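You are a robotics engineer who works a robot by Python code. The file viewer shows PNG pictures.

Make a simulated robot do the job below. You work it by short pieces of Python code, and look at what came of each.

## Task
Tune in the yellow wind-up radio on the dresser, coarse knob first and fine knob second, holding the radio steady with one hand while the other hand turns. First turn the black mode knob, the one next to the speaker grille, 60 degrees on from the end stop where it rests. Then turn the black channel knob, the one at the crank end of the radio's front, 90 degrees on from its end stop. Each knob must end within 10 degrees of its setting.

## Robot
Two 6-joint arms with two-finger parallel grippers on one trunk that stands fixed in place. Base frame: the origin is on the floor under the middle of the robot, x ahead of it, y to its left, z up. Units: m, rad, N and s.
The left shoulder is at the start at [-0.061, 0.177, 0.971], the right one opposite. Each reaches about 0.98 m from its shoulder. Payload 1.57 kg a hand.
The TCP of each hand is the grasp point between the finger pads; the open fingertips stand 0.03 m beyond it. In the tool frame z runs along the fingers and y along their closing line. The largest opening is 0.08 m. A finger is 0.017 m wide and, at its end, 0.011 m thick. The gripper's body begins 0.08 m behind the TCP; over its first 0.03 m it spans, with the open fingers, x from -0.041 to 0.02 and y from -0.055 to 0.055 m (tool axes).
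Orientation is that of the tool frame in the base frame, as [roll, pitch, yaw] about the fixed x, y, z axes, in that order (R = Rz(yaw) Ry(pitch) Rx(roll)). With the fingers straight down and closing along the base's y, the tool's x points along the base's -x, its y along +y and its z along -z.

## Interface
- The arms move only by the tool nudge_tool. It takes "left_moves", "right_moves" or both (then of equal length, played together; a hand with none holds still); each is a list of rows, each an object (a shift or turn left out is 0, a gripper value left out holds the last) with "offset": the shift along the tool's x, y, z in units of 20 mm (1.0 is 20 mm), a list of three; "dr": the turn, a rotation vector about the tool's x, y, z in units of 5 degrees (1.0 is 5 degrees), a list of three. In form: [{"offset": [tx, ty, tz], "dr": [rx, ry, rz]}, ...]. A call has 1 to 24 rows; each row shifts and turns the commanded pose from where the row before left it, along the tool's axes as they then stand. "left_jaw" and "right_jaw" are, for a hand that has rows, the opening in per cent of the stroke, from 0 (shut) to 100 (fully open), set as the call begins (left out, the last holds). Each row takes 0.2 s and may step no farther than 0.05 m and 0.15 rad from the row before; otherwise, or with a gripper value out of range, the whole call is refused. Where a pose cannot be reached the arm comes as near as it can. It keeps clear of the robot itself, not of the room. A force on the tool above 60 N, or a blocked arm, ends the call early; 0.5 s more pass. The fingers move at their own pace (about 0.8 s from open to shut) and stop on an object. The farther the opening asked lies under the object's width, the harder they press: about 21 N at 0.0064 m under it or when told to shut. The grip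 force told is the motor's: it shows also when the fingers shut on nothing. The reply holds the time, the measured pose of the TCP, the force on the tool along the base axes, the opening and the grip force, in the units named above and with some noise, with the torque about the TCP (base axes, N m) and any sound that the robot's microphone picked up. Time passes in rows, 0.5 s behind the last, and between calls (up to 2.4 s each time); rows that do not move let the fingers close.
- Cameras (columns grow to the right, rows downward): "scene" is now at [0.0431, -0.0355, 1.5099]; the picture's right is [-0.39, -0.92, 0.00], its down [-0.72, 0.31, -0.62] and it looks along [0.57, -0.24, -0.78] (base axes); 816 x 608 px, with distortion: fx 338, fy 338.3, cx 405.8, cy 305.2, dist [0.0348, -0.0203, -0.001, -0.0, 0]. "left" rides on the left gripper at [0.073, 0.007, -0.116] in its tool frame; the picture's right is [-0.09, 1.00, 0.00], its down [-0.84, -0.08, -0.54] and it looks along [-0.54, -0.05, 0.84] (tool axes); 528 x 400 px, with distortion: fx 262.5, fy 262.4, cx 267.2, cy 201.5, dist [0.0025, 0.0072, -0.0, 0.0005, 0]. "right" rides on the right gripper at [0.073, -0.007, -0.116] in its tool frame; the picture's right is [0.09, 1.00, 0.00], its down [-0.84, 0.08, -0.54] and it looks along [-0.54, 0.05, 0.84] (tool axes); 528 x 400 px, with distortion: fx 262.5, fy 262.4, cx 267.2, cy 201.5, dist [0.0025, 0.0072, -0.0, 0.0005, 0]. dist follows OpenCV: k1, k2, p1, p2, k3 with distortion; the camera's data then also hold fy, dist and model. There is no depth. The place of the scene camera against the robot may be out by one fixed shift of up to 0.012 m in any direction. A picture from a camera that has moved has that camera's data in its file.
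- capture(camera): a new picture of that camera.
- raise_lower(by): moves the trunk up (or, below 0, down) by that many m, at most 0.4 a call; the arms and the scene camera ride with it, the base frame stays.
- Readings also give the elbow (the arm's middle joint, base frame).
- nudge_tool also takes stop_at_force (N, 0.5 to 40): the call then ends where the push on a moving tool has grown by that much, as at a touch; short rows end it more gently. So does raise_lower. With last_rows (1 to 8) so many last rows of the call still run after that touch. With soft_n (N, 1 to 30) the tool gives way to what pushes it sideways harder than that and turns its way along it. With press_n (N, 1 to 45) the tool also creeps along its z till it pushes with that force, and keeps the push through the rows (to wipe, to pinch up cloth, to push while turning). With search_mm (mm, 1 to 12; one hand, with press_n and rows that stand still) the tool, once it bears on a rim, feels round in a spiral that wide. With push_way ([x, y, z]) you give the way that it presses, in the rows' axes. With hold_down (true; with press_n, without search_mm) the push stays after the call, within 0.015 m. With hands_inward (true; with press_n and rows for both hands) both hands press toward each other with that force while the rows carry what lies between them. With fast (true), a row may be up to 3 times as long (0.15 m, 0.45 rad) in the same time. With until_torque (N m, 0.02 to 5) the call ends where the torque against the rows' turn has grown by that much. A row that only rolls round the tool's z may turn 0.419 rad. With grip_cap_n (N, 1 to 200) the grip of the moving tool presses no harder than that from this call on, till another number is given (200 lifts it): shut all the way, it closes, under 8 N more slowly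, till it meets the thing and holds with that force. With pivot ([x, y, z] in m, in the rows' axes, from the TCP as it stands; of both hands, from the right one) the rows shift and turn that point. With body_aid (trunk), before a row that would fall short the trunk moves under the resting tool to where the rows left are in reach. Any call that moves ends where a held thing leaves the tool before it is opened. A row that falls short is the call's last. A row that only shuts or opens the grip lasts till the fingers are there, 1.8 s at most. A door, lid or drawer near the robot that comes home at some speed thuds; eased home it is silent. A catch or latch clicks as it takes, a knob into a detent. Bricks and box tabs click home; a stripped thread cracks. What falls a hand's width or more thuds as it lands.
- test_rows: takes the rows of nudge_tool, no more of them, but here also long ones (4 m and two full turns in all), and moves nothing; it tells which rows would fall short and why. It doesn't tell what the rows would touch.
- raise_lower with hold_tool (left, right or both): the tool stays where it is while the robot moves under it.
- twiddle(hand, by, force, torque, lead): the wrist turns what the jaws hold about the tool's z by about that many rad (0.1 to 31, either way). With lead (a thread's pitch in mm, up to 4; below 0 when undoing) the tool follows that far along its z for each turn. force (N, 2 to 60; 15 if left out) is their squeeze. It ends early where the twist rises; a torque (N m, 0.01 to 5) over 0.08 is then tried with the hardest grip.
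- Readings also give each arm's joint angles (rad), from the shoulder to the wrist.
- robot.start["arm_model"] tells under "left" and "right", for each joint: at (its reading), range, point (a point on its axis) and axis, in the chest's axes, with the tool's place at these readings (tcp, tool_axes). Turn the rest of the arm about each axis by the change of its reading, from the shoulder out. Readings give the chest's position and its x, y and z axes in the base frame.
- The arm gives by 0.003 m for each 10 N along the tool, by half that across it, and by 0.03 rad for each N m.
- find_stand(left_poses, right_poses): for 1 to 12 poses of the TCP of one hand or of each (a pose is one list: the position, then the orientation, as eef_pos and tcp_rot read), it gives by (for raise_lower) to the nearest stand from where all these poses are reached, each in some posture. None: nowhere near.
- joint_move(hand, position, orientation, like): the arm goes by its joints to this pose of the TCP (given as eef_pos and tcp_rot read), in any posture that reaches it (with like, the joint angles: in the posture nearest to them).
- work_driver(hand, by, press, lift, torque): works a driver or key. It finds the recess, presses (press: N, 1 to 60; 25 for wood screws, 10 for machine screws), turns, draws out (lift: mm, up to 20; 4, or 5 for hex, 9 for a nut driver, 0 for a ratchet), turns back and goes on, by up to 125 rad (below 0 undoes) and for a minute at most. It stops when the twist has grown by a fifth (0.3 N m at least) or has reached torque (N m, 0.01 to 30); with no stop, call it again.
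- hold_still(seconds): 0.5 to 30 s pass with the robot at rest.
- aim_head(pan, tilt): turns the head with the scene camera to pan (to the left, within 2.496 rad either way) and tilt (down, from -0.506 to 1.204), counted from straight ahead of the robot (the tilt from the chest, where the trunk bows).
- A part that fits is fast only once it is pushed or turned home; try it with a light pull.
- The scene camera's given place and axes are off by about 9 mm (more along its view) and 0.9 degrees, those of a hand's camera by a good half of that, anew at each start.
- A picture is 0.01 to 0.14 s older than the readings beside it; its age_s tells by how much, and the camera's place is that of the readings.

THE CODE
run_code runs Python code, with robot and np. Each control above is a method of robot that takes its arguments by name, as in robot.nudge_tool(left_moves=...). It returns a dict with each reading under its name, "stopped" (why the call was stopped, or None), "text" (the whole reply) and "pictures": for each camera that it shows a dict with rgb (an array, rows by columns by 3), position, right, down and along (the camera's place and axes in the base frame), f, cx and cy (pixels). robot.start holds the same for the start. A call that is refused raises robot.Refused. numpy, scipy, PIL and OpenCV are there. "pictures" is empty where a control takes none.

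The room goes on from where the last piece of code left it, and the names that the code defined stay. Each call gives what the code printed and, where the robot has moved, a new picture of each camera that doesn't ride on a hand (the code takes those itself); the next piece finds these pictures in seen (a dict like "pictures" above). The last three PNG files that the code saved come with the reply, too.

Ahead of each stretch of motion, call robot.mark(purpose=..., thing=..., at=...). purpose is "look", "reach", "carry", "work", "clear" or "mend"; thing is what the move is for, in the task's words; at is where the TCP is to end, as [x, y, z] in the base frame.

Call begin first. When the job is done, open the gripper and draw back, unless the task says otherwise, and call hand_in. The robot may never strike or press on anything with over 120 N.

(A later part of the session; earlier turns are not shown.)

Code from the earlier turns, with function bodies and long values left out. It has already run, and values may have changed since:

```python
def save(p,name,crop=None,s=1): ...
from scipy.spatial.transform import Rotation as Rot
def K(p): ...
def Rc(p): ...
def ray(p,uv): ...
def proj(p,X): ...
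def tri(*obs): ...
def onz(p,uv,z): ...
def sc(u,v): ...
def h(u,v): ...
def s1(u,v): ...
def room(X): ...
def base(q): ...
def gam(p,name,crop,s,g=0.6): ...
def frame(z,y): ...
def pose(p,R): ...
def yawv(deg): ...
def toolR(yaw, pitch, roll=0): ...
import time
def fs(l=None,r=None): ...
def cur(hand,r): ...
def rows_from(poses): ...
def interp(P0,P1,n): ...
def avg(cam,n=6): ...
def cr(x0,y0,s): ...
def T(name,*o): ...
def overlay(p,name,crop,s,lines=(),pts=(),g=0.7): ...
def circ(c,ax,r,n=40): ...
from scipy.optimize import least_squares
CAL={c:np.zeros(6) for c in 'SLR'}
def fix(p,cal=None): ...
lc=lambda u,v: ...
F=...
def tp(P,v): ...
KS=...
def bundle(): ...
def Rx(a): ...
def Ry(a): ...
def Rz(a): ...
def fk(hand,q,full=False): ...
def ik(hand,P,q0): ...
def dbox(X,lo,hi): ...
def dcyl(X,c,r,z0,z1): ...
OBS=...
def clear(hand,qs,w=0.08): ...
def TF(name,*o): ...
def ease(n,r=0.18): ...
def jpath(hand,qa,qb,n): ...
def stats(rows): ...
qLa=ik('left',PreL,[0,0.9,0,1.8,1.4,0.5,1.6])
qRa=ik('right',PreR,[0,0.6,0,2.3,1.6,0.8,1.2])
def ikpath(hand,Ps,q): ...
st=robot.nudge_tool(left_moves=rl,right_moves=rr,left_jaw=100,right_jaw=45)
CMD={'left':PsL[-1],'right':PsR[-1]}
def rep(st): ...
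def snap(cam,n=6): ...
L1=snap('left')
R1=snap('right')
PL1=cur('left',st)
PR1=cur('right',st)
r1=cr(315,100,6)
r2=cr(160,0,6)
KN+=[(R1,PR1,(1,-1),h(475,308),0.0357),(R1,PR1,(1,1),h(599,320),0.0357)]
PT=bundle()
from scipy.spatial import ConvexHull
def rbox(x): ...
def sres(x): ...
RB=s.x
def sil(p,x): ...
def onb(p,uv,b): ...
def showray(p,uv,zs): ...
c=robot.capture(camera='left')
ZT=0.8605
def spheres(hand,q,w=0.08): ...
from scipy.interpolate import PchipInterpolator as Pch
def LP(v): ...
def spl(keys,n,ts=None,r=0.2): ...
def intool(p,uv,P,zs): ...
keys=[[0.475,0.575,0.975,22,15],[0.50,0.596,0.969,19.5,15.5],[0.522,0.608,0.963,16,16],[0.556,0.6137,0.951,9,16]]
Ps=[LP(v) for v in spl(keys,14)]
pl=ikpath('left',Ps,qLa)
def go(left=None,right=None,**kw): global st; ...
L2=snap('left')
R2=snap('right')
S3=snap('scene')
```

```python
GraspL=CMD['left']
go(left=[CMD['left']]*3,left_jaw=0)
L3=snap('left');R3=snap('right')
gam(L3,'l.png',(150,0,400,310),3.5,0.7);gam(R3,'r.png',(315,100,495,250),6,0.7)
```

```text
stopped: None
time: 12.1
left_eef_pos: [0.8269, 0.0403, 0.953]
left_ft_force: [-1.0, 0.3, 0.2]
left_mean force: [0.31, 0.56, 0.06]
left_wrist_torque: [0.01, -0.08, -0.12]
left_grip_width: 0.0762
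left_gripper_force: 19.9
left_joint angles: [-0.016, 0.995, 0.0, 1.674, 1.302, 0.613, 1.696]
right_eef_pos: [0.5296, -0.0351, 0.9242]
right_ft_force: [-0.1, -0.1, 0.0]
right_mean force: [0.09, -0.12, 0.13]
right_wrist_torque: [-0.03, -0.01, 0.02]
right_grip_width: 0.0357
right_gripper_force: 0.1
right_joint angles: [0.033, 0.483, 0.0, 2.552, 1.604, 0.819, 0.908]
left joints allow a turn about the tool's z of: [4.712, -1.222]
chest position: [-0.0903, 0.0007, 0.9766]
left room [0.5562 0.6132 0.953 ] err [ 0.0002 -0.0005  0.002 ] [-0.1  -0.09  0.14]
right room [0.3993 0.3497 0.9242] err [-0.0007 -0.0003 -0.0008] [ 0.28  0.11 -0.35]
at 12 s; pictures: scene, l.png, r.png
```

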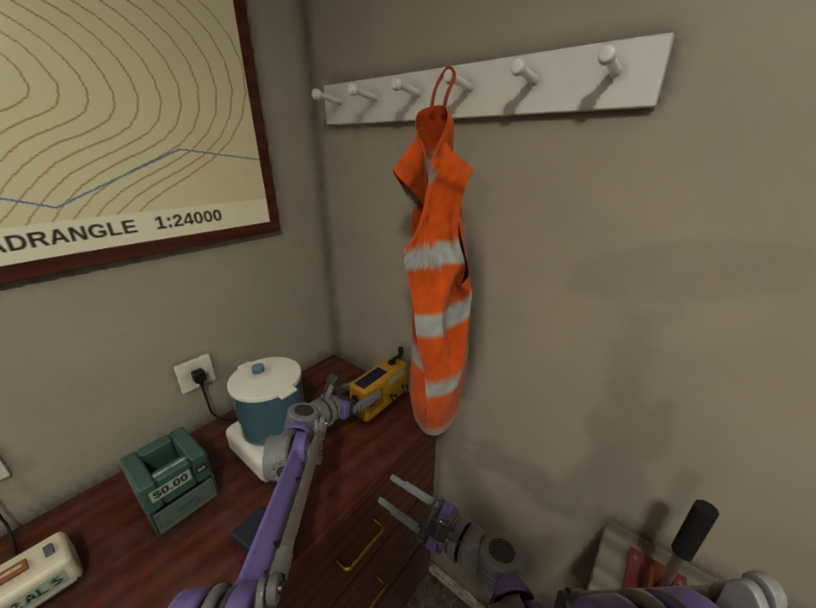

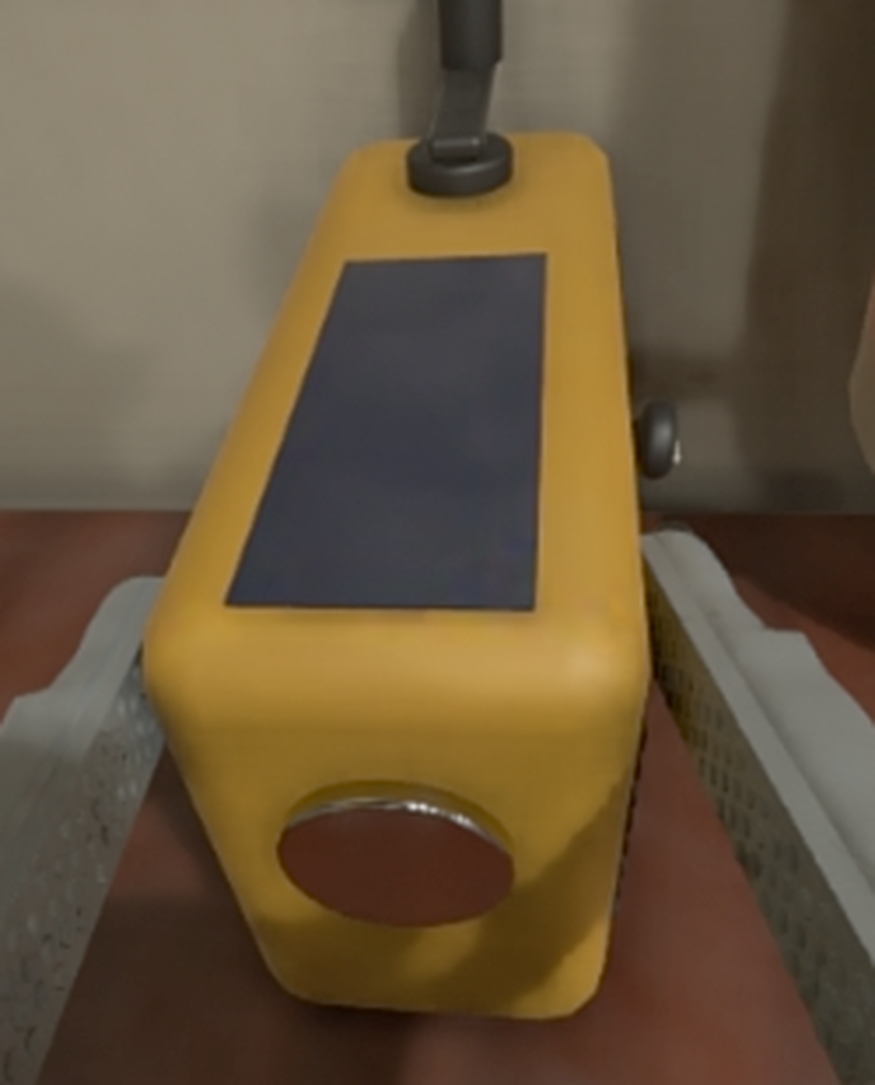

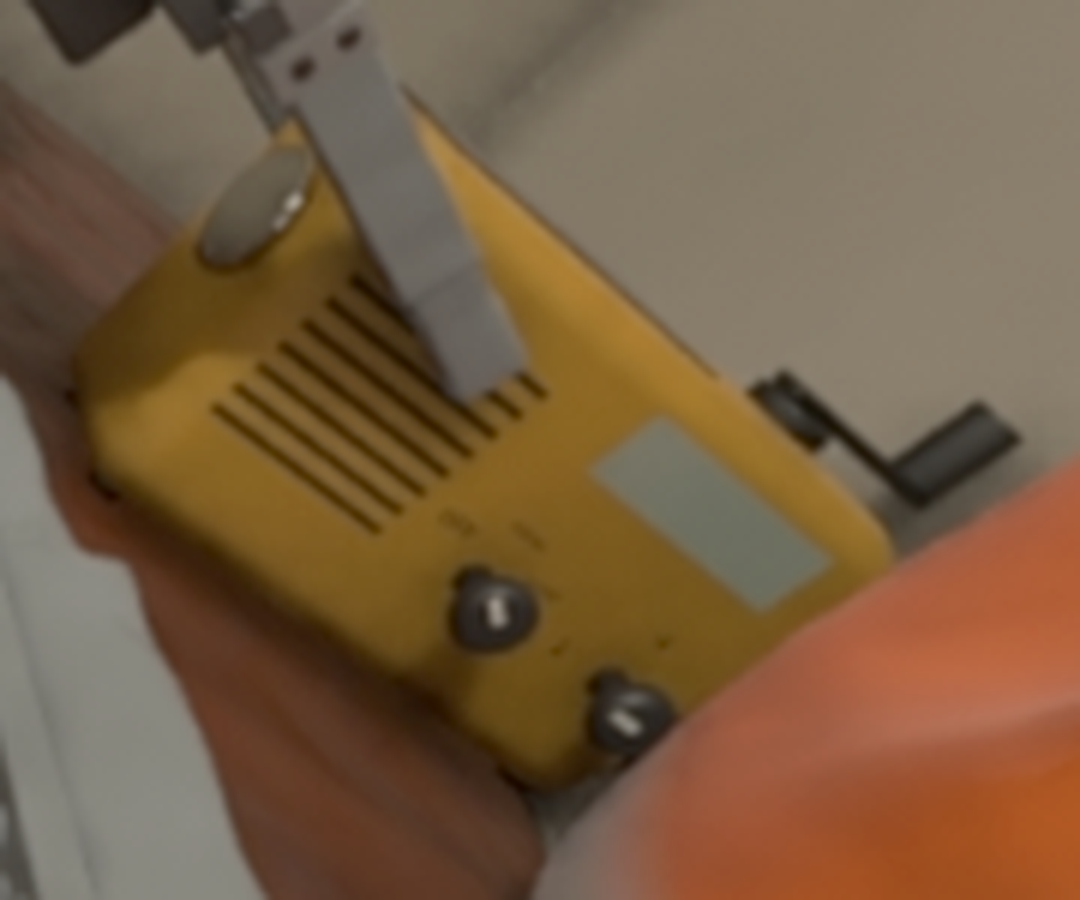

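```python
def radio_pts():
    g=[[a,b,z] for a in np.linspace(0.54,0.727,12) for b in (0.5807,0.6505) for z in (0.862,0.9,0.94,0.972)]
    g+=[[a,0.558,0.9025] for a in (0.63,0.65,0.685,0.705)]+[[0.74,0.615,1.02]]
    return base(np.array(g))
def carry_clear(Ps):
    out={}
    for off in (0,9):
        X0=(radio_pts()-GraspL[0])@Rz(np.radians(off)).T@GraspL[1]
        for i,P in enumerate(Ps):
            X=room(P[0]+X0@P[1].T)
            for n,f in OBS.items():
                d=f(X).min()
                if n not in out or d<out[n][0]: out[n]=(round(float(d),3),i,off)
    return out
k1=[0.555,0.612,0.966,9.5,16]
keys=[k1,[0.51,0.578,0.967,17,16],[0.42,0.54,0.967,17,16],[0.335,0.527,0.964,6,16]]
Ps=[LP(v) for v in spl(keys,16)]
print(clear('left',ikpath('left',Ps,pl[-1]),0.076));print(carry_clear(Ps))
robot.mark(purpose='carry',thing='yellow wind-up radio',at=[float(v) for v in base([0.335,0.527,0.951])])
go(left=interp(GraspL,LP(k1),4)[1:]+[LP(k1)]*2,stop_at_force=18)
L4=snap('left');R4=snap('right')
gam(L4,'l.png',(150,0,400,310),3.5,0.7);gam(R4,'r.png',(315,100,495,250),6,0.7)
```

```text
{'dresser': (0.086, 15, 22), 'abase': (0.016, 3, 22), 'aknob': (0.04, 5, 22), 'tank': (0.025, 1, 23), 'tab': (0.012, 0, 54), 'vest': (0.036, 3, 39), 'wall': (0.151, 0, 39), 'book': (0.059, 16, 26), 'green': (0.091, 16, 23)}
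{'dresser': (0.014, 16, 0), 'abase': (0.035, 7, 0), 'aknob': (0.024, 12, 9), 'tank': (0.07, 13, 9), 'tab': (0.089, 12, 9), 'vest': (-0.009, 8, 0), 'wall': (0.006, 0, 0), 'book': (0.07, 16, 9), 'green': (0.151, 16, 9)}
stopped: None
time: 13.4
left_eef_pos: [0.827, 0.0386, 0.9667]
left_ft_force: [0.0, -1.8, -4.1]
left_mean force: [0.11, -1.06, -4.32]
left_wrist_torque: [0.04, 0.08, -0.19]
left_grip_width: 0.0734
left_gripper_force: 18.5
left_joint angles: [-0.019, 0.967, 0.0, 1.656, 1.302, 0.604, 1.696]
right_eef_pos: [0.5304, -0.0357, 0.9237]
right_ft_force: [0.2, 0.7, -0.9]
right_mean force: [-0.01, -0.13, -0.01]
right_wrist_torque: [0.0, 0.0, 0.05]
right_grip_width: 0.0357
right_gripper_force: 0.1
right_joint angles: [0.033, 0.483, 0.0, 2.552, 1.604, 0.819, 0.908]
left joints allow a turn about the tool's z of: [4.712, -1.222]
chest position: [-0.0898, 0.0005, 0.9767]
left room [0.5575 0.6121 0.9667] err [0.0025 0.0001 0.0007] [-0.28 -0.09  0.37]
right room [0.4003 0.3498 0.9237] err [ 0.0003 -0.0002 -0.0013] [ 0.28  0.11 -0.35]
at 13 s; pictures: scene, l.png, r.png
```

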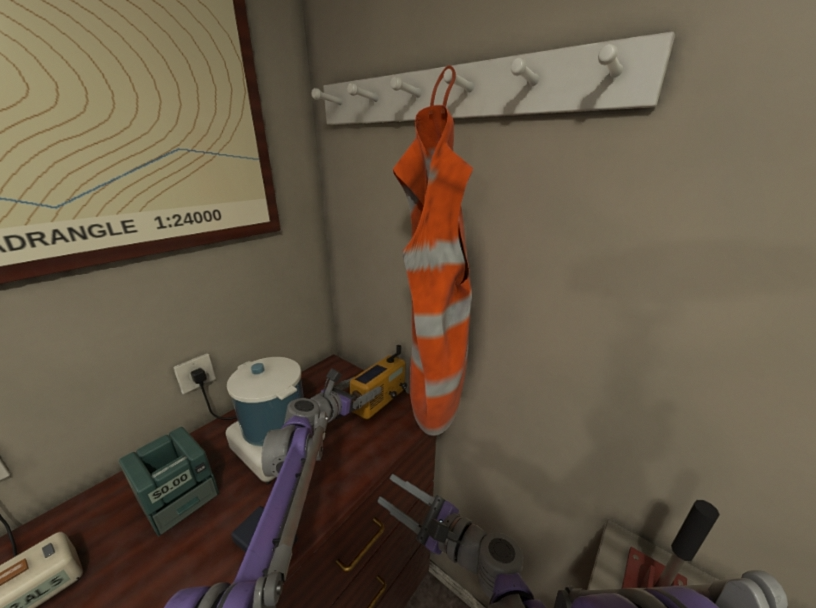

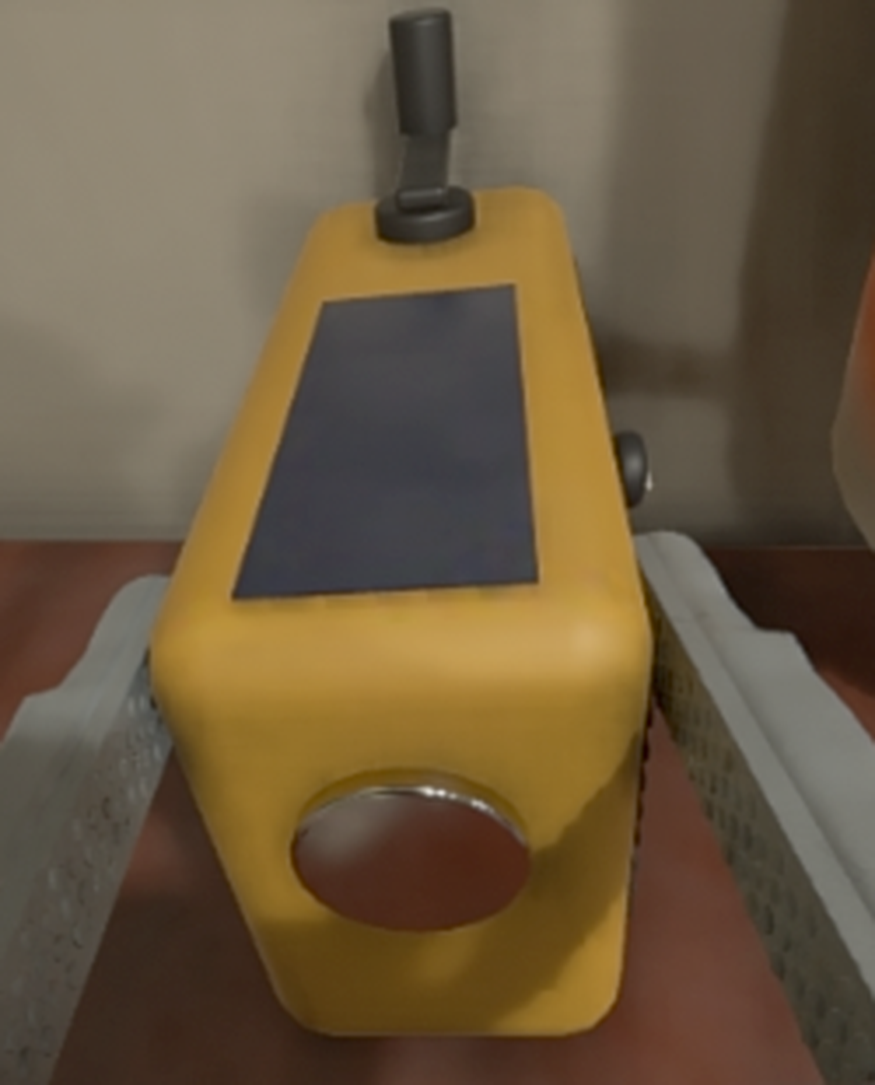

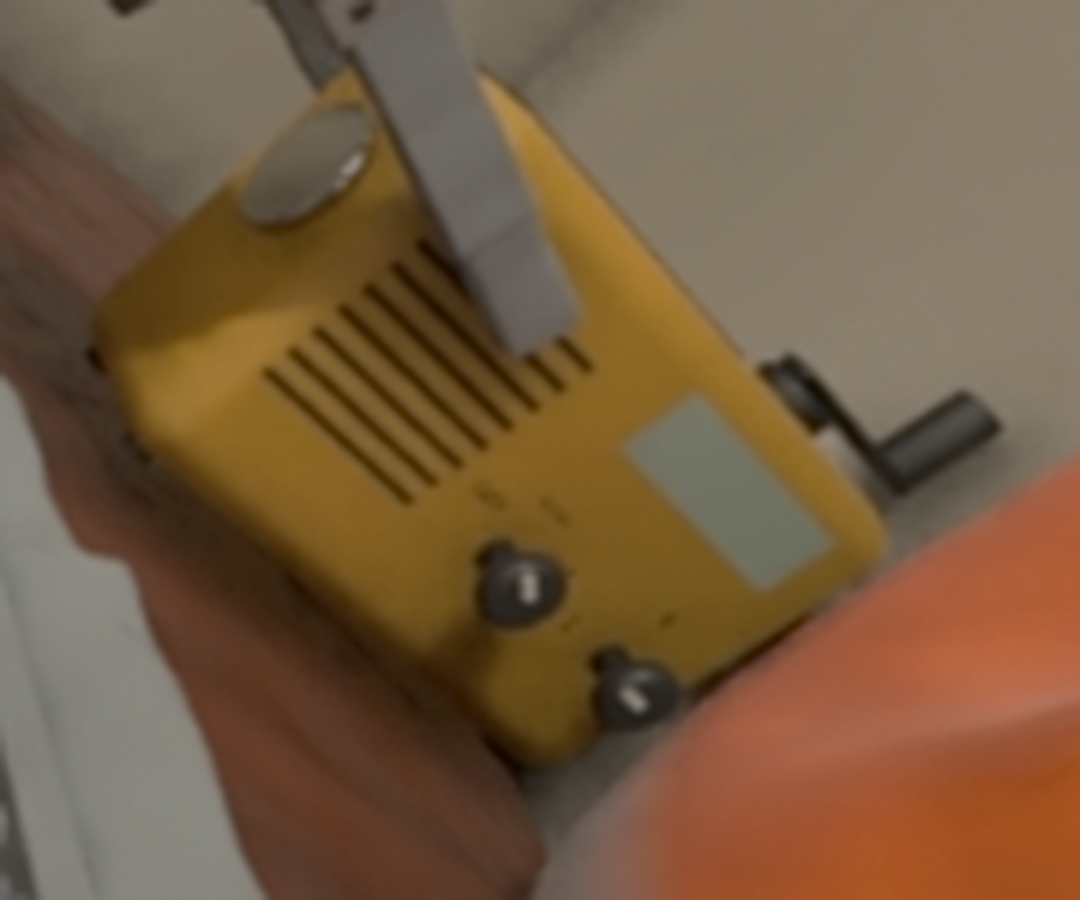

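```python
VP=np.array([(0.575,0.405),(0.58,0.455),(0.665,0.523),(0.76,0.523),(0.76,0.37),(0.62,0.37)])
def dpoly(X,V):
    D=[]
    for p,q in zip(V,np.roll(V,-1,0)):
        t=np.clip((X[:,:2]-p)@(q-p)/((q-p)@(q-p)),0,1);D.append(np.linalg.norm(X[:,:2]-p-t[:,None]*(q-p),axis=1))
    ins=(np.c_[X[:,:2],np.ones(len(X))]@ConvexHull(V).equations.T).max(1)<0
    return np.min(D,0)*np.where(ins,-1,1)
OBS['vest']=lambda X:dpoly(X,VP)
keys=[k1,[0.50,0.581,0.963,16,16],[0.42,0.547,0.961,15,16],[0.325,0.527,0.958,1,16]]
Ps=[LP(v) for v in spl(keys,22)]
c1=clear('left',ikpath('left',Ps,pl[-1]),0.074);c2=carry_clear(Ps);print(c1);print(c2)
assert c2['vest'][0]>0.015 and c2['aknob'][0]>0.015 and c1['tank'][0]>0.015
assert 'every row' in robot.test_rows(left_moves=rows_from(Ps))['text']
go(left=Ps[1:])
L5=snap('left');R5=snap('right')
gam(L5,'l.png',(150,0,400,310),3.5,0.7);gam(R5,'r.png',(0,0,528,400),2,0.7)
```

```text
{'dresser': (0.08, 21, 30), 'abase': (0.012, 4, 22), 'aknob': (0.035, 8, 22), 'tank': (0.024, 1, 23), 'tab': (0.012, 0, 54), 'vest': (0.079, 0, 39), 'wall': (0.151, 0, 39), 'book': (0.053, 22, 30), 'green': (0.08, 22, 23)}
{'dresser': (0.008, 22, 0), 'abase': (0.026, 10, 0), 'aknob': (0.016, 13, 0), 'tank': (0.063, 14, 0), 'tab': (0.09, 14, 0), 'vest': (0.024, 7, 0), 'wall': (0.006, 0, 0), 'book': (0.06, 22, 0), 'green': (0.145, 22, 9)}
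stopped: None
time: 18.3
left_eef_pos: [0.6041, 0.1427, 0.9591]
left_ft_force: [1.2, 0.0, -4.3]
left_wrist_torque: [0.03, -0.11, 0.26]
left_grip_width: 0.0701
left_gripper_force: 20.4
left_joint angles: [0.222, 0.452, 0.0, 2.171, 1.363, 0.972, 1.576]
right_eef_pos: [0.5304, -0.0354, 0.9237]
right_ft_force: [-0.2, -0.5, -1.8]
right_wrist_torque: [0.01, 0.03, -0.01]
right_grip_width: 0.0357
right_gripper_force: 0.1
right_joint angles: [0.033, 0.483, 0.0, 2.552, 1.604, 0.819, 0.908]
left joints allow a turn about the tool's z of: [4.538, -1.396]
chest position: [-0.0899, 0.0007, 0.9767]
left room [0.3263 0.5281 0.9591] err [0.0013 0.0011 0.0011] [ 0.1  -0.32  0.11]
right room [0.4001 0.35   0.9237] err [ 0.0001  0.     -0.0013] [ 0.28  0.11 -0.35]
at 18 s; pictures: scene, l.png, r.png
```

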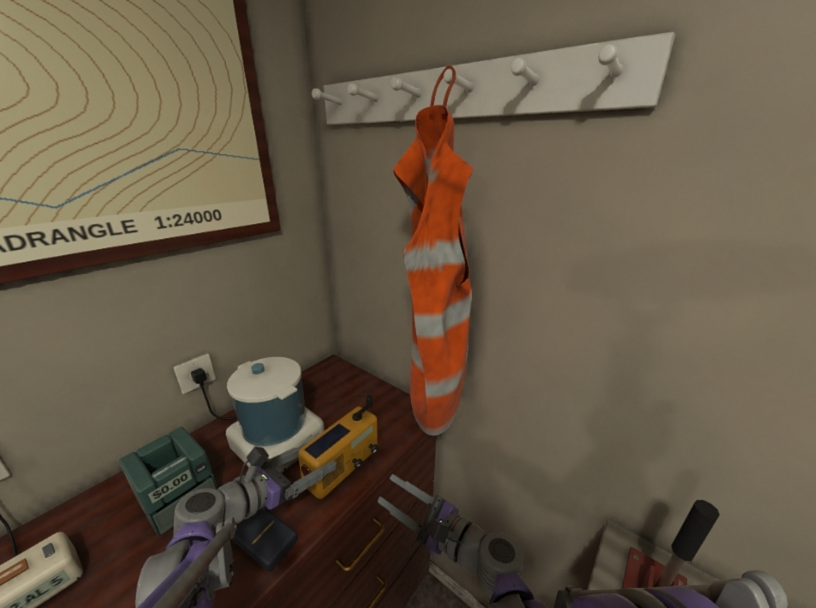

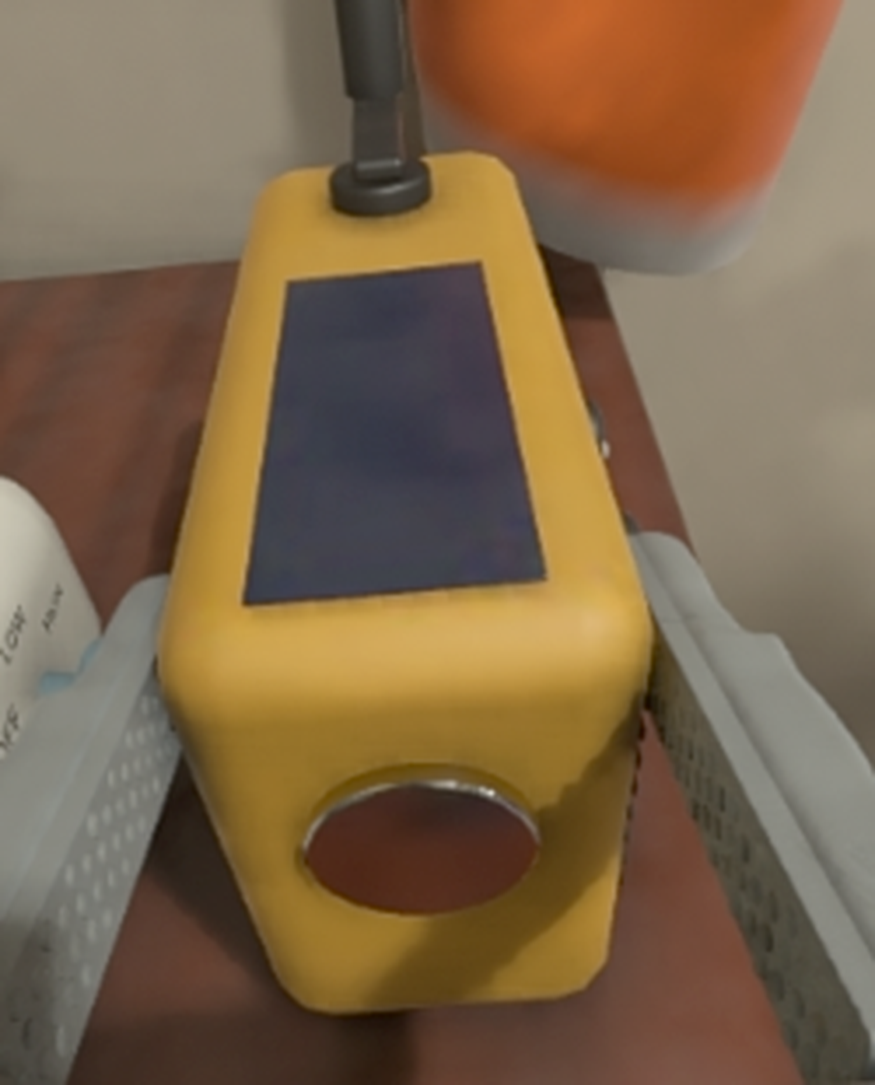

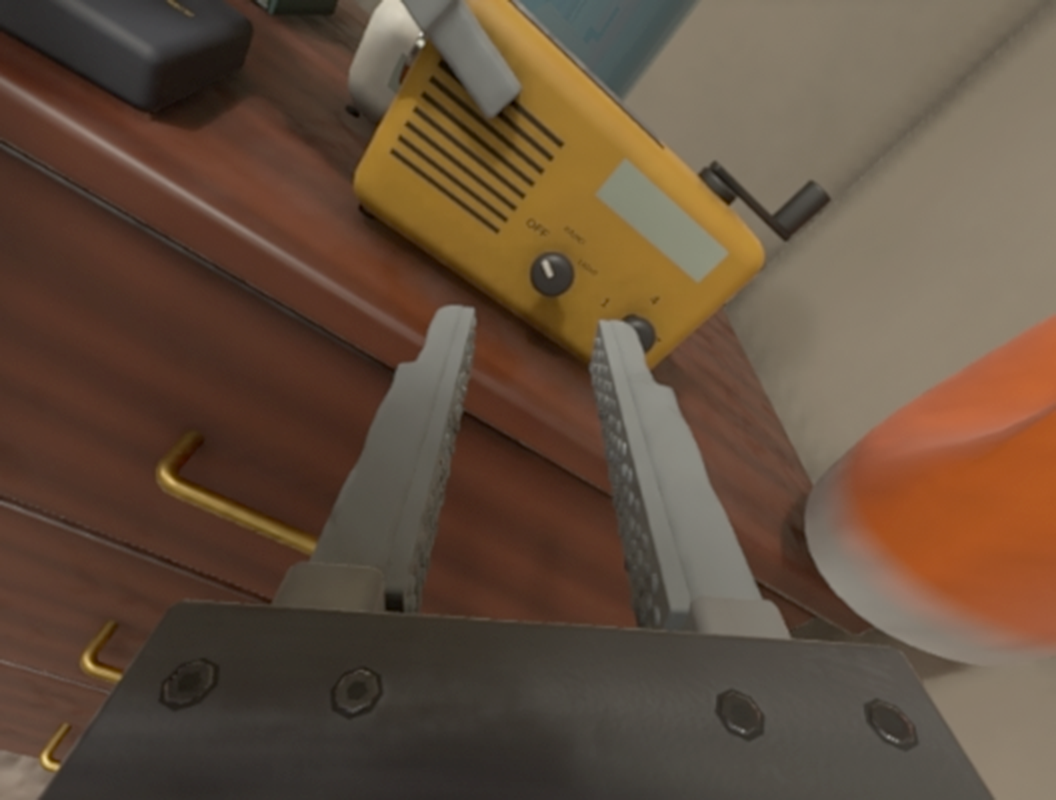

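```python
HoldL=LP([0.325,0.527,0.9505,1.2,16])
go(left=interp(CMD['left'],HoldL,3)[1:]+[HoldL]*2)
L6=snap('left',8);R6=snap('right',12);S6=snap('scene',12)
gam(L6,'l.png',(150,0,400,310),3.5,0.7);gam(R6,'r.png',(170,10,390,200),5,0.7);gam(S6,'s.png',(280,390,420,530),7,0.7)
```

```text
stopped: None
time: 19.4
left_eef_pos: [0.602, 0.1437, 0.9532]
left_ft_force: [-1.2, 4.1, 7.1]
left_mean force: [-0.61, 4.36, 6.28]
left_wrist_torque: [-0.2, -0.33, -0.04]
left_grip_width: 0.0701
left_gripper_force: 20.2
left_joint angles: [0.225, 0.468, 0.0, 2.196, 1.381, 0.977, 1.567]
right_eef_pos: [0.528, -0.0359, 0.9242]
right_ft_force: [-0.6, -0.7, -0.5]
right_mean force: [0.25, -0.21, 0.04]
right_wrist_torque: [-0.04, -0.01, 0.01]
right_grip_width: 0.0357
right_gripper_force: 0.1
right_joint angles: [0.033, 0.485, 0.0, 2.553, 1.604, 0.819, 0.908]
left joints allow a turn about the tool's z of: [4.538, -1.396]
chest position: [-0.0908, 0.0009, 0.9766]
left room [0.3241 0.5273 0.9532] err [-0.0009  0.0003  0.0027] [-0.23  0.48  0.06]
right room [0.3987 0.348  0.9242] err [-0.0013 -0.002  -0.0008] [ 0.17  0.07 -0.4 ]
at 19 s; pictures: scene, l.png, r.png, s.png
```

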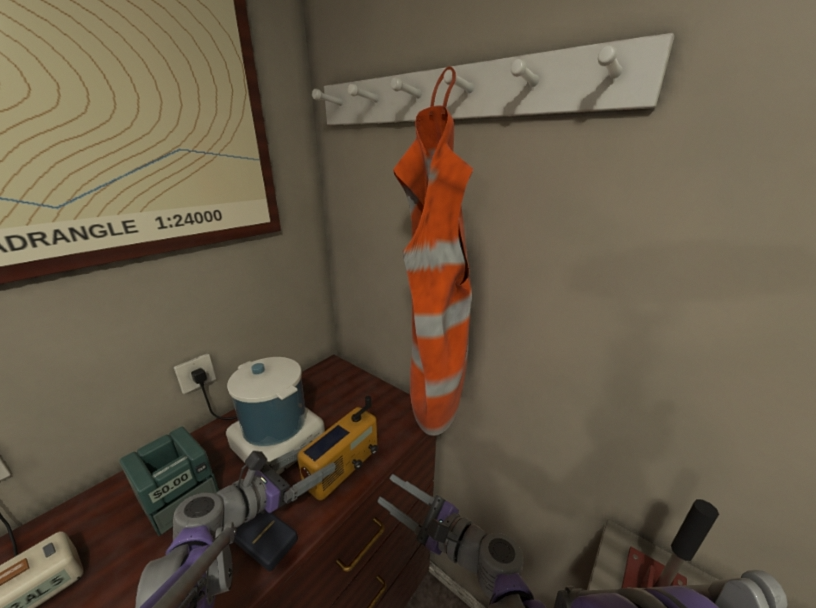

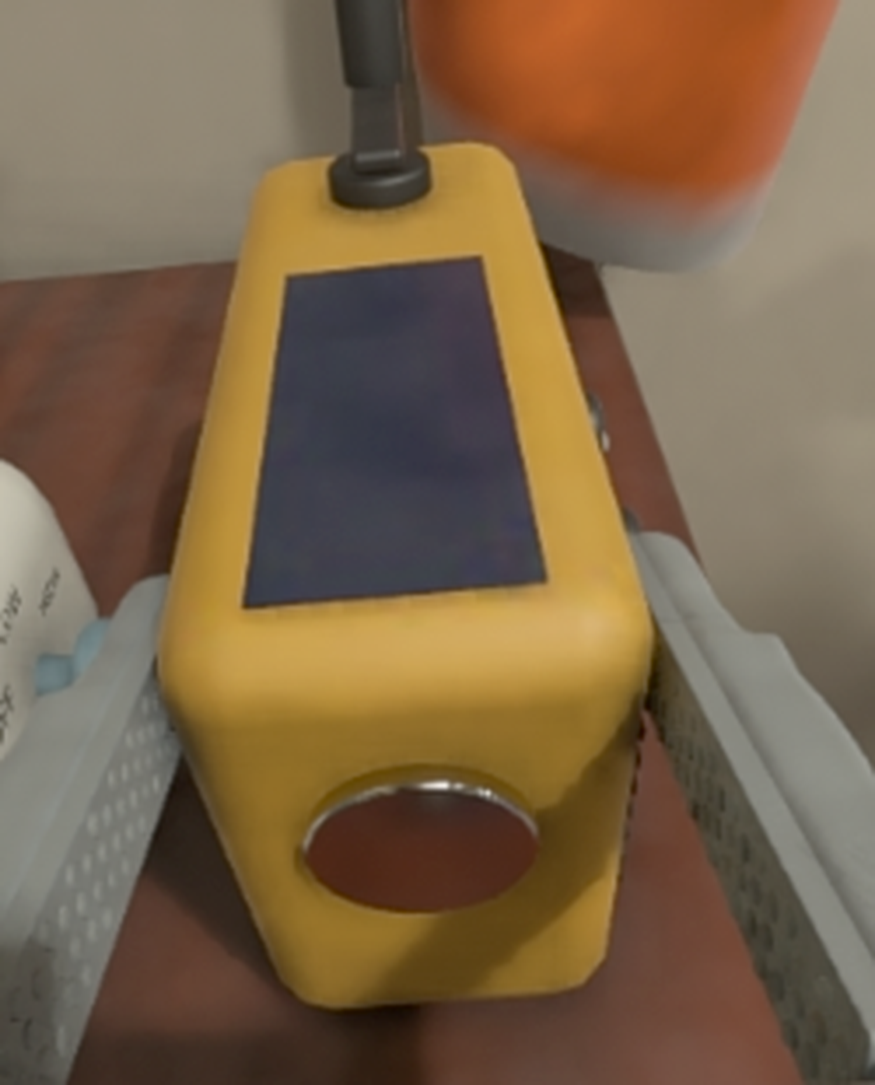

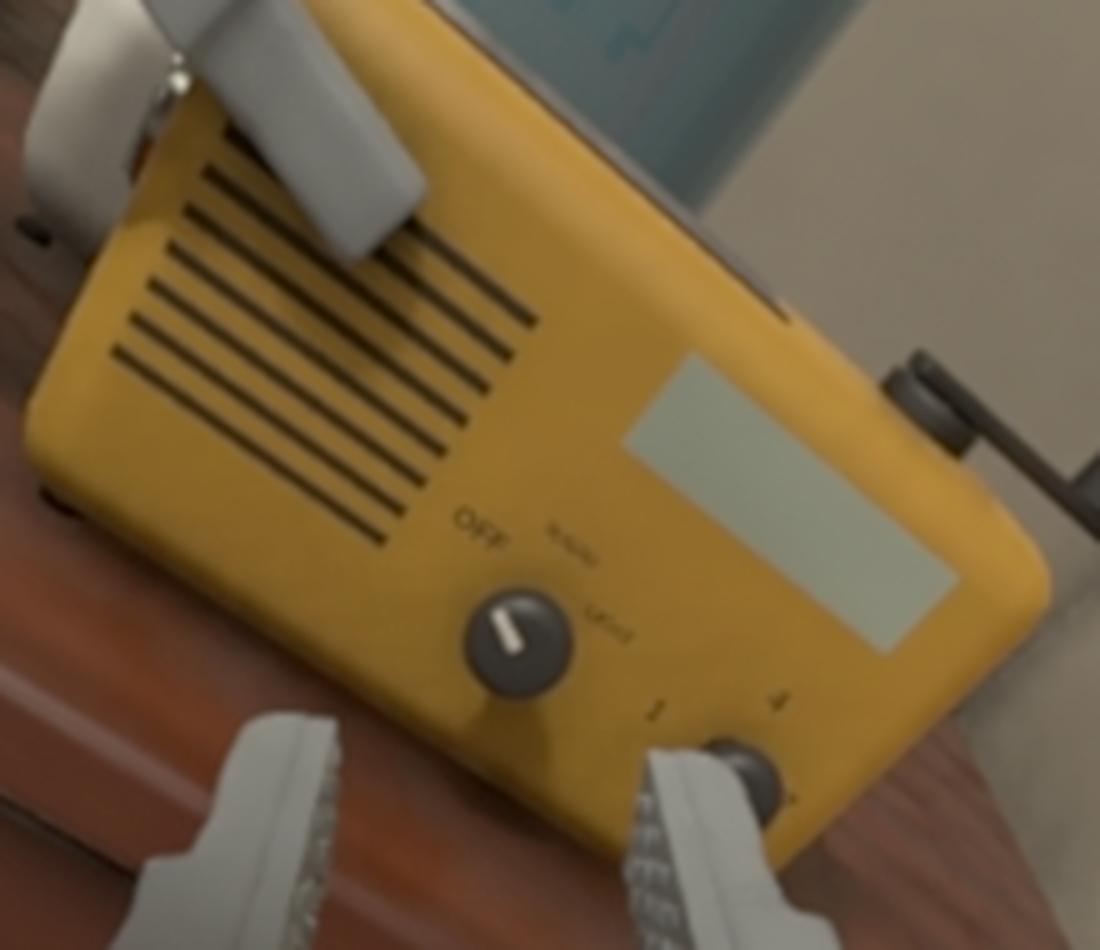

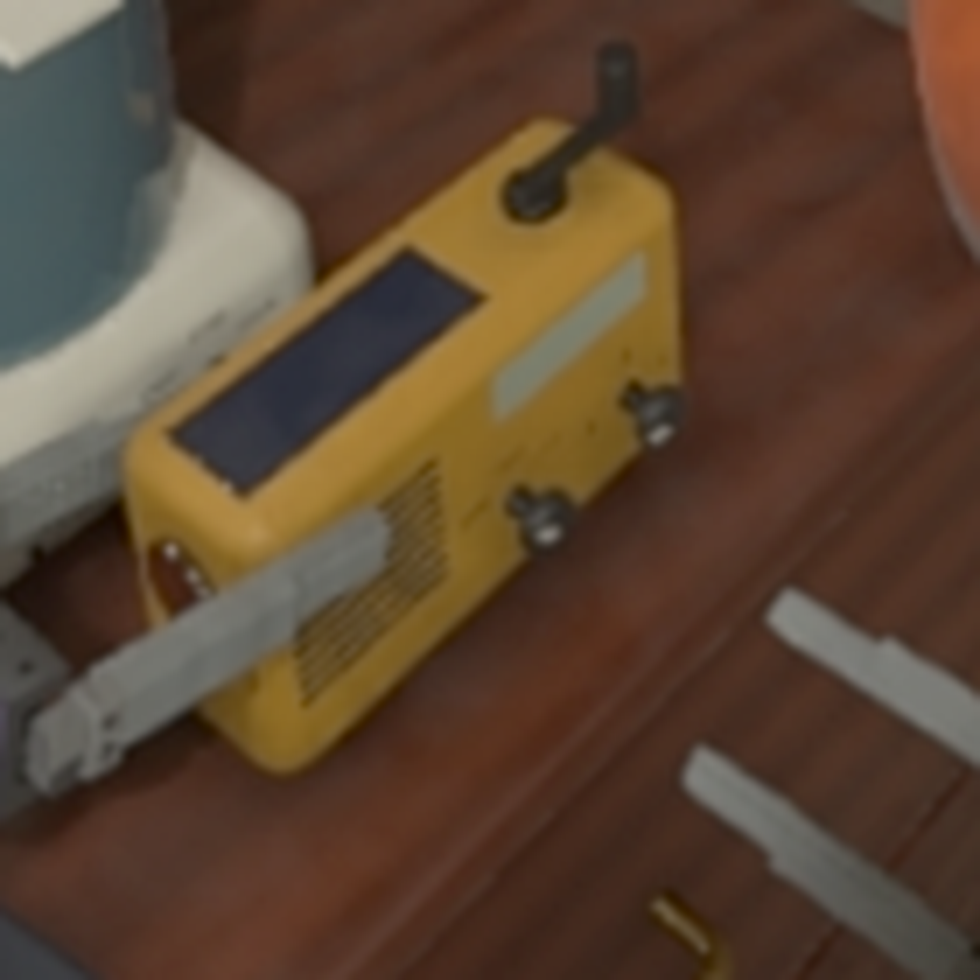

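```python
PL6=cur('left',st);PR6=cur('right',st)
l6=cr(150,0,3.5);r6=cr(170,10,5);s6=cr(280,390,7)
for p in (L6,R6,S6): p['stage']=1
add={'pFL':[(L6,l6(547,582)),(S6,s6(240,497))],'pBL':[(L6,l6(243,608)),(S6,s6(163,434))],'pFR':[(L6,l6(483,256)),(S6,s6(490,297))],'pBR':[(L6,l6(286,276)),(S6,s6(411,246))],
'gBL':[(R6,r6(111,348)),(S6,s6(301,704))],'gTR':[(R6,r6(538,324)),(S6,s6(436,462))],
'wBL':[(R6,r6(621,442)),(S6,s6(497,424))],'wTL':[(R6,r6(694,349)),(S6,s6(492,378))],'wTR':[(R6,r6(962,578)),(S6,s6(644,249))],
'k1':[(R6,r6(518,643)),(S6,s6(543,519))],'k2':[(S6,s6(657,416))]}
for k,v in add.items(): F[k]+=v
F['wBR']=[(R6,r6(886,657)),(S6,s6(647,295)),(R1,r1(762,614))]
F['gBR']=[(R6,r6(387,543)),(S6,s6(445,571)),(R1,r1(382,533))]
KS+=[(S6,tp(PR6,(0,0.0235,0.03)),s6(785,607)),(S6,tp(PR6,(0,-0.0235,0.03)),s6(697,765))]
C0=base(RB[:3])
TR={1:np.r_[base([-0.232,-0.087,0]),0,0,0.03]}
def mv(X,t): return C0+t[:3]+Rot.from_rotvec(t[3:]).apply(X-C0)
def bundle2():
    global PT
    names=list(F);stg=sorted(TR)
    for n in names:
        if n not in PT: PT[n]=base([0.65,0.581,0.92])
    imgs={id(p):p for n in names for p,uv in F[n]};ids=list(imgs)
    o1=19+6*len(stg);o2=o1+6*len(ids)
    def res(x):
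        cal={c:x[6*i:6*i+6] for i,c in enumerate('SLR')};g=x[18];tr={s:x[19+6*i:25+6*i] for i,s in enumerate(stg)}
        r=[cal['S']/np.r_[[.006]*3,[.01]*3],cal['L']/np.r_[[.003]*3,[.006]*3],cal['R']/np.r_[[.003]*3,[.006]*3],[g/0.001]]
        fx={}
        for i,k in enumerate(ids):
            d=x[o1+6*i:o1+6*i+6];r.append(d/np.r_[[.0005]*3,[.0015]*3]);c=imgs[k]['cam'];fx[k]=fix(imgs[k],{c:cal[c]+d})
        for i,n in enumerate(names):
            X=x[o2+3*i:o2+3*i+3]
            for p,uv in F[n]: r.append((proj(fx[id(p)],mv(X,tr[p['stage']]) if 'stage' in p else X)[0]-uv)/0.5)
        for p,P,(sx,sy),uv,*w in KN: r.append((proj(fix(p,cal),tp(P,(sx*.0085,sy*((w[0]/2 if w else .04)+g),.03)))[0]-uv)/1.0)
        for p,X,uv in KS: r.append((proj(fix(p,cal),X)[0]-uv)/1.2)
        return np.concatenate(r)
    s=least_squares(res,np.r_[CAL['S'],CAL['L'],CAL['R'],0,np.concatenate([TR[k] for k in stg]),np.zeros(6*len(ids)),np.concatenate([PT[n] for n in names])],loss='soft_l1',x_scale=0.01,max_nfev=15)
    for i,c in enumerate('SLR'): CAL[c]=s.x[6*i:6*i+6];print(c,CAL[c])
    for i,k in enumerate(stg): TR[k]=s.x[19+6*i:25+6*i];print('stage',k,room(TR[k][:3]),np.degrees(room(TR[k][3:])))
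    print('gap',s.x[18],'cost',s.cost,len(s.fun)-len(s.x))
    PT={n:s.x[o2+3*i:o2+3*i+3] for i,n in enumerate(names)}
PT['wBR']=base([0.704,0.58,0.94]);PT['gBR']=base([0.611,0.581,0.8975])
t0=time.time();bundle2();print(time.time()-t0)
for n in ('pFL','pBL','pFR','pBR','gBL','gBR','gTR','wBL','wBR','wTL','wTR','k1','k2'): print(n,room(PT[n]),room(mv(PT[n],TR[1])))
K1=mv(PT['k1'],TR[1]);print('diam',109/5/262.5*((K1-fix(R6)['position'])@R6['along']))
```

```text
S [-0.0046  0.0001 -0.0074 -0.0138  0.0016 -0.0008]
L [0.     0.0008 0.0049 0.0002 0.0102 0.005 ]
R [ 0.0006  0.0017  0.0024 -0.0029  0.0013 -0.0102]
stage 1 [-0.2279 -0.0869  0.0007] [ 0.2939 -0.3082  0.8375]
gap 0.0006522366414704814 cost 55.79353144248858 185
7.329962730407715
pFL [0.5514 0.5965 0.9728] [0.3236 0.5082 0.973 ]
pBL [0.5524 0.6363 0.9718] [0.324  0.5479 0.9722]
pFR [0.6487 0.5966 0.9731] [0.4208 0.5097 0.9738]
pBR [0.6502 0.6362 0.9722] [0.4218 0.5493 0.9731]
gBL [0.5509 0.581  0.8978] [0.3236 0.493  0.8979]
gBR [0.6106 0.5809 0.8978] [0.3834 0.4938 0.8982]
gTR [0.6108 0.581  0.9469] [0.3833 0.4937 0.9473]
wBL [0.6355 0.5807 0.9403] [0.408  0.4937 0.9408]
wBR [0.7053 0.5805 0.9394] [0.4778 0.4946 0.9404]
wTL [0.6357 0.5814 0.9601] [0.4082 0.4943 0.9606]
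wTR [0.7049 0.5806 0.9594] [0.4773 0.4946 0.9603]
k1 [0.6401 0.5659 0.9024] [0.4131 0.4792 0.9029]
k2 [0.6942 0.5656 0.9024] [0.4671 0.4796 0.9032]
diam 0.02103906312210489
at 19 s; pictures: none, as the robot has not moved
```

```python
YAW=45.6
K1=mv(PT['k1'],TR[1]);K2=mv(PT['k2'],TR[1]);AX=yawv(YAW)
def RP(Kn,roll,back=0): return (Kn-AX*(0.023+back),toolR(YAW,0,180+roll))
g=room(RP(K1,-30)[0])
keys=[[0.40,0.35,0.925,45,5],[0.411,0.405,0.906,YAW,0.7],[g[0],0.43,g[2],YAW,0],[g[0],g[1],g[2],YAW,0]]
Ps=[(base(v[:3]),toolR(v[3],v[4],150)) for v in spl(keys,12,r=0.3)]
pr=ikpath('right',Ps,qRa);print(clear('right',pr,0.036))
assert 'every row' in robot.test_rows(right_moves=rows_from(Ps+interp(RP(K1,-30),RP(K1,40),8)[1:]))['text']
robot.mark(purpose='reach',thing='black mode knob',at=[float(v) for v in Ps[-1][0]])
go(right=Ps[1:])
R7=snap('right',10);L7=snap('left');S7=snap('scene',10)
gam(R7,'r.png',(150,30,390,240),4.5,0.7);gam(S7,'s.png',(280,390,420,530),7,0.7);gam(L7,'l.png',(250,60,528,260),3.5,0.7)
```

```text
{'dresser': (0.019, 8, 34), 'abase': (0.131, 12, 39), 'aknob': (0.11, 12, 34), 'tank': (0.152, 12, 34), 'tab': (0.201, 12, 39), 'vest': (0.099, 12, 30), 'wall': (0.263, 8, 31), 'book': (0.136, 12, 34), 'green': (0.254, 12, 34)}
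stopped: None
time: 22.8
left_eef_pos: [0.602, 0.1437, 0.9532]
left_ft_force: [-0.4, 4.4, 5.5]
left_wrist_torque: [-0.19, -0.29, 0.04]
left_grip_width: 0.0701
left_gripper_force: 20.0
left_joint angles: [0.225, 0.468, 0.0, 2.194, 1.377, 0.977, 1.569]
right_eef_pos: [0.614, 0.0291, 0.902]
right_ft_force: [0.1, -0.7, -0.4]
right_wrist_torque: [0.01, 0.0, -0.02]
right_grip_width: 0.0357
right_gripper_force: 0.0
right_joint angles: [-0.093, 0.717, 0.0, 2.449, 1.73, 0.709, 0.813]
right joints allow a turn about the tool's z of: [2.094, -3.665]
chest position: [-0.0908, 0.0009, 0.9766]
left room [0.3241 0.5273 0.9532] err [-0.0009  0.0003  0.0027] [0.   0.31 0.01]
right room [0.4136 0.4547 0.902 ] err [ 0.0003 -0.0015 -0.0009] [-0.01 -0.51 -0.06]
at 23 s; pictures: scene, r.png, s.png, l.png
```

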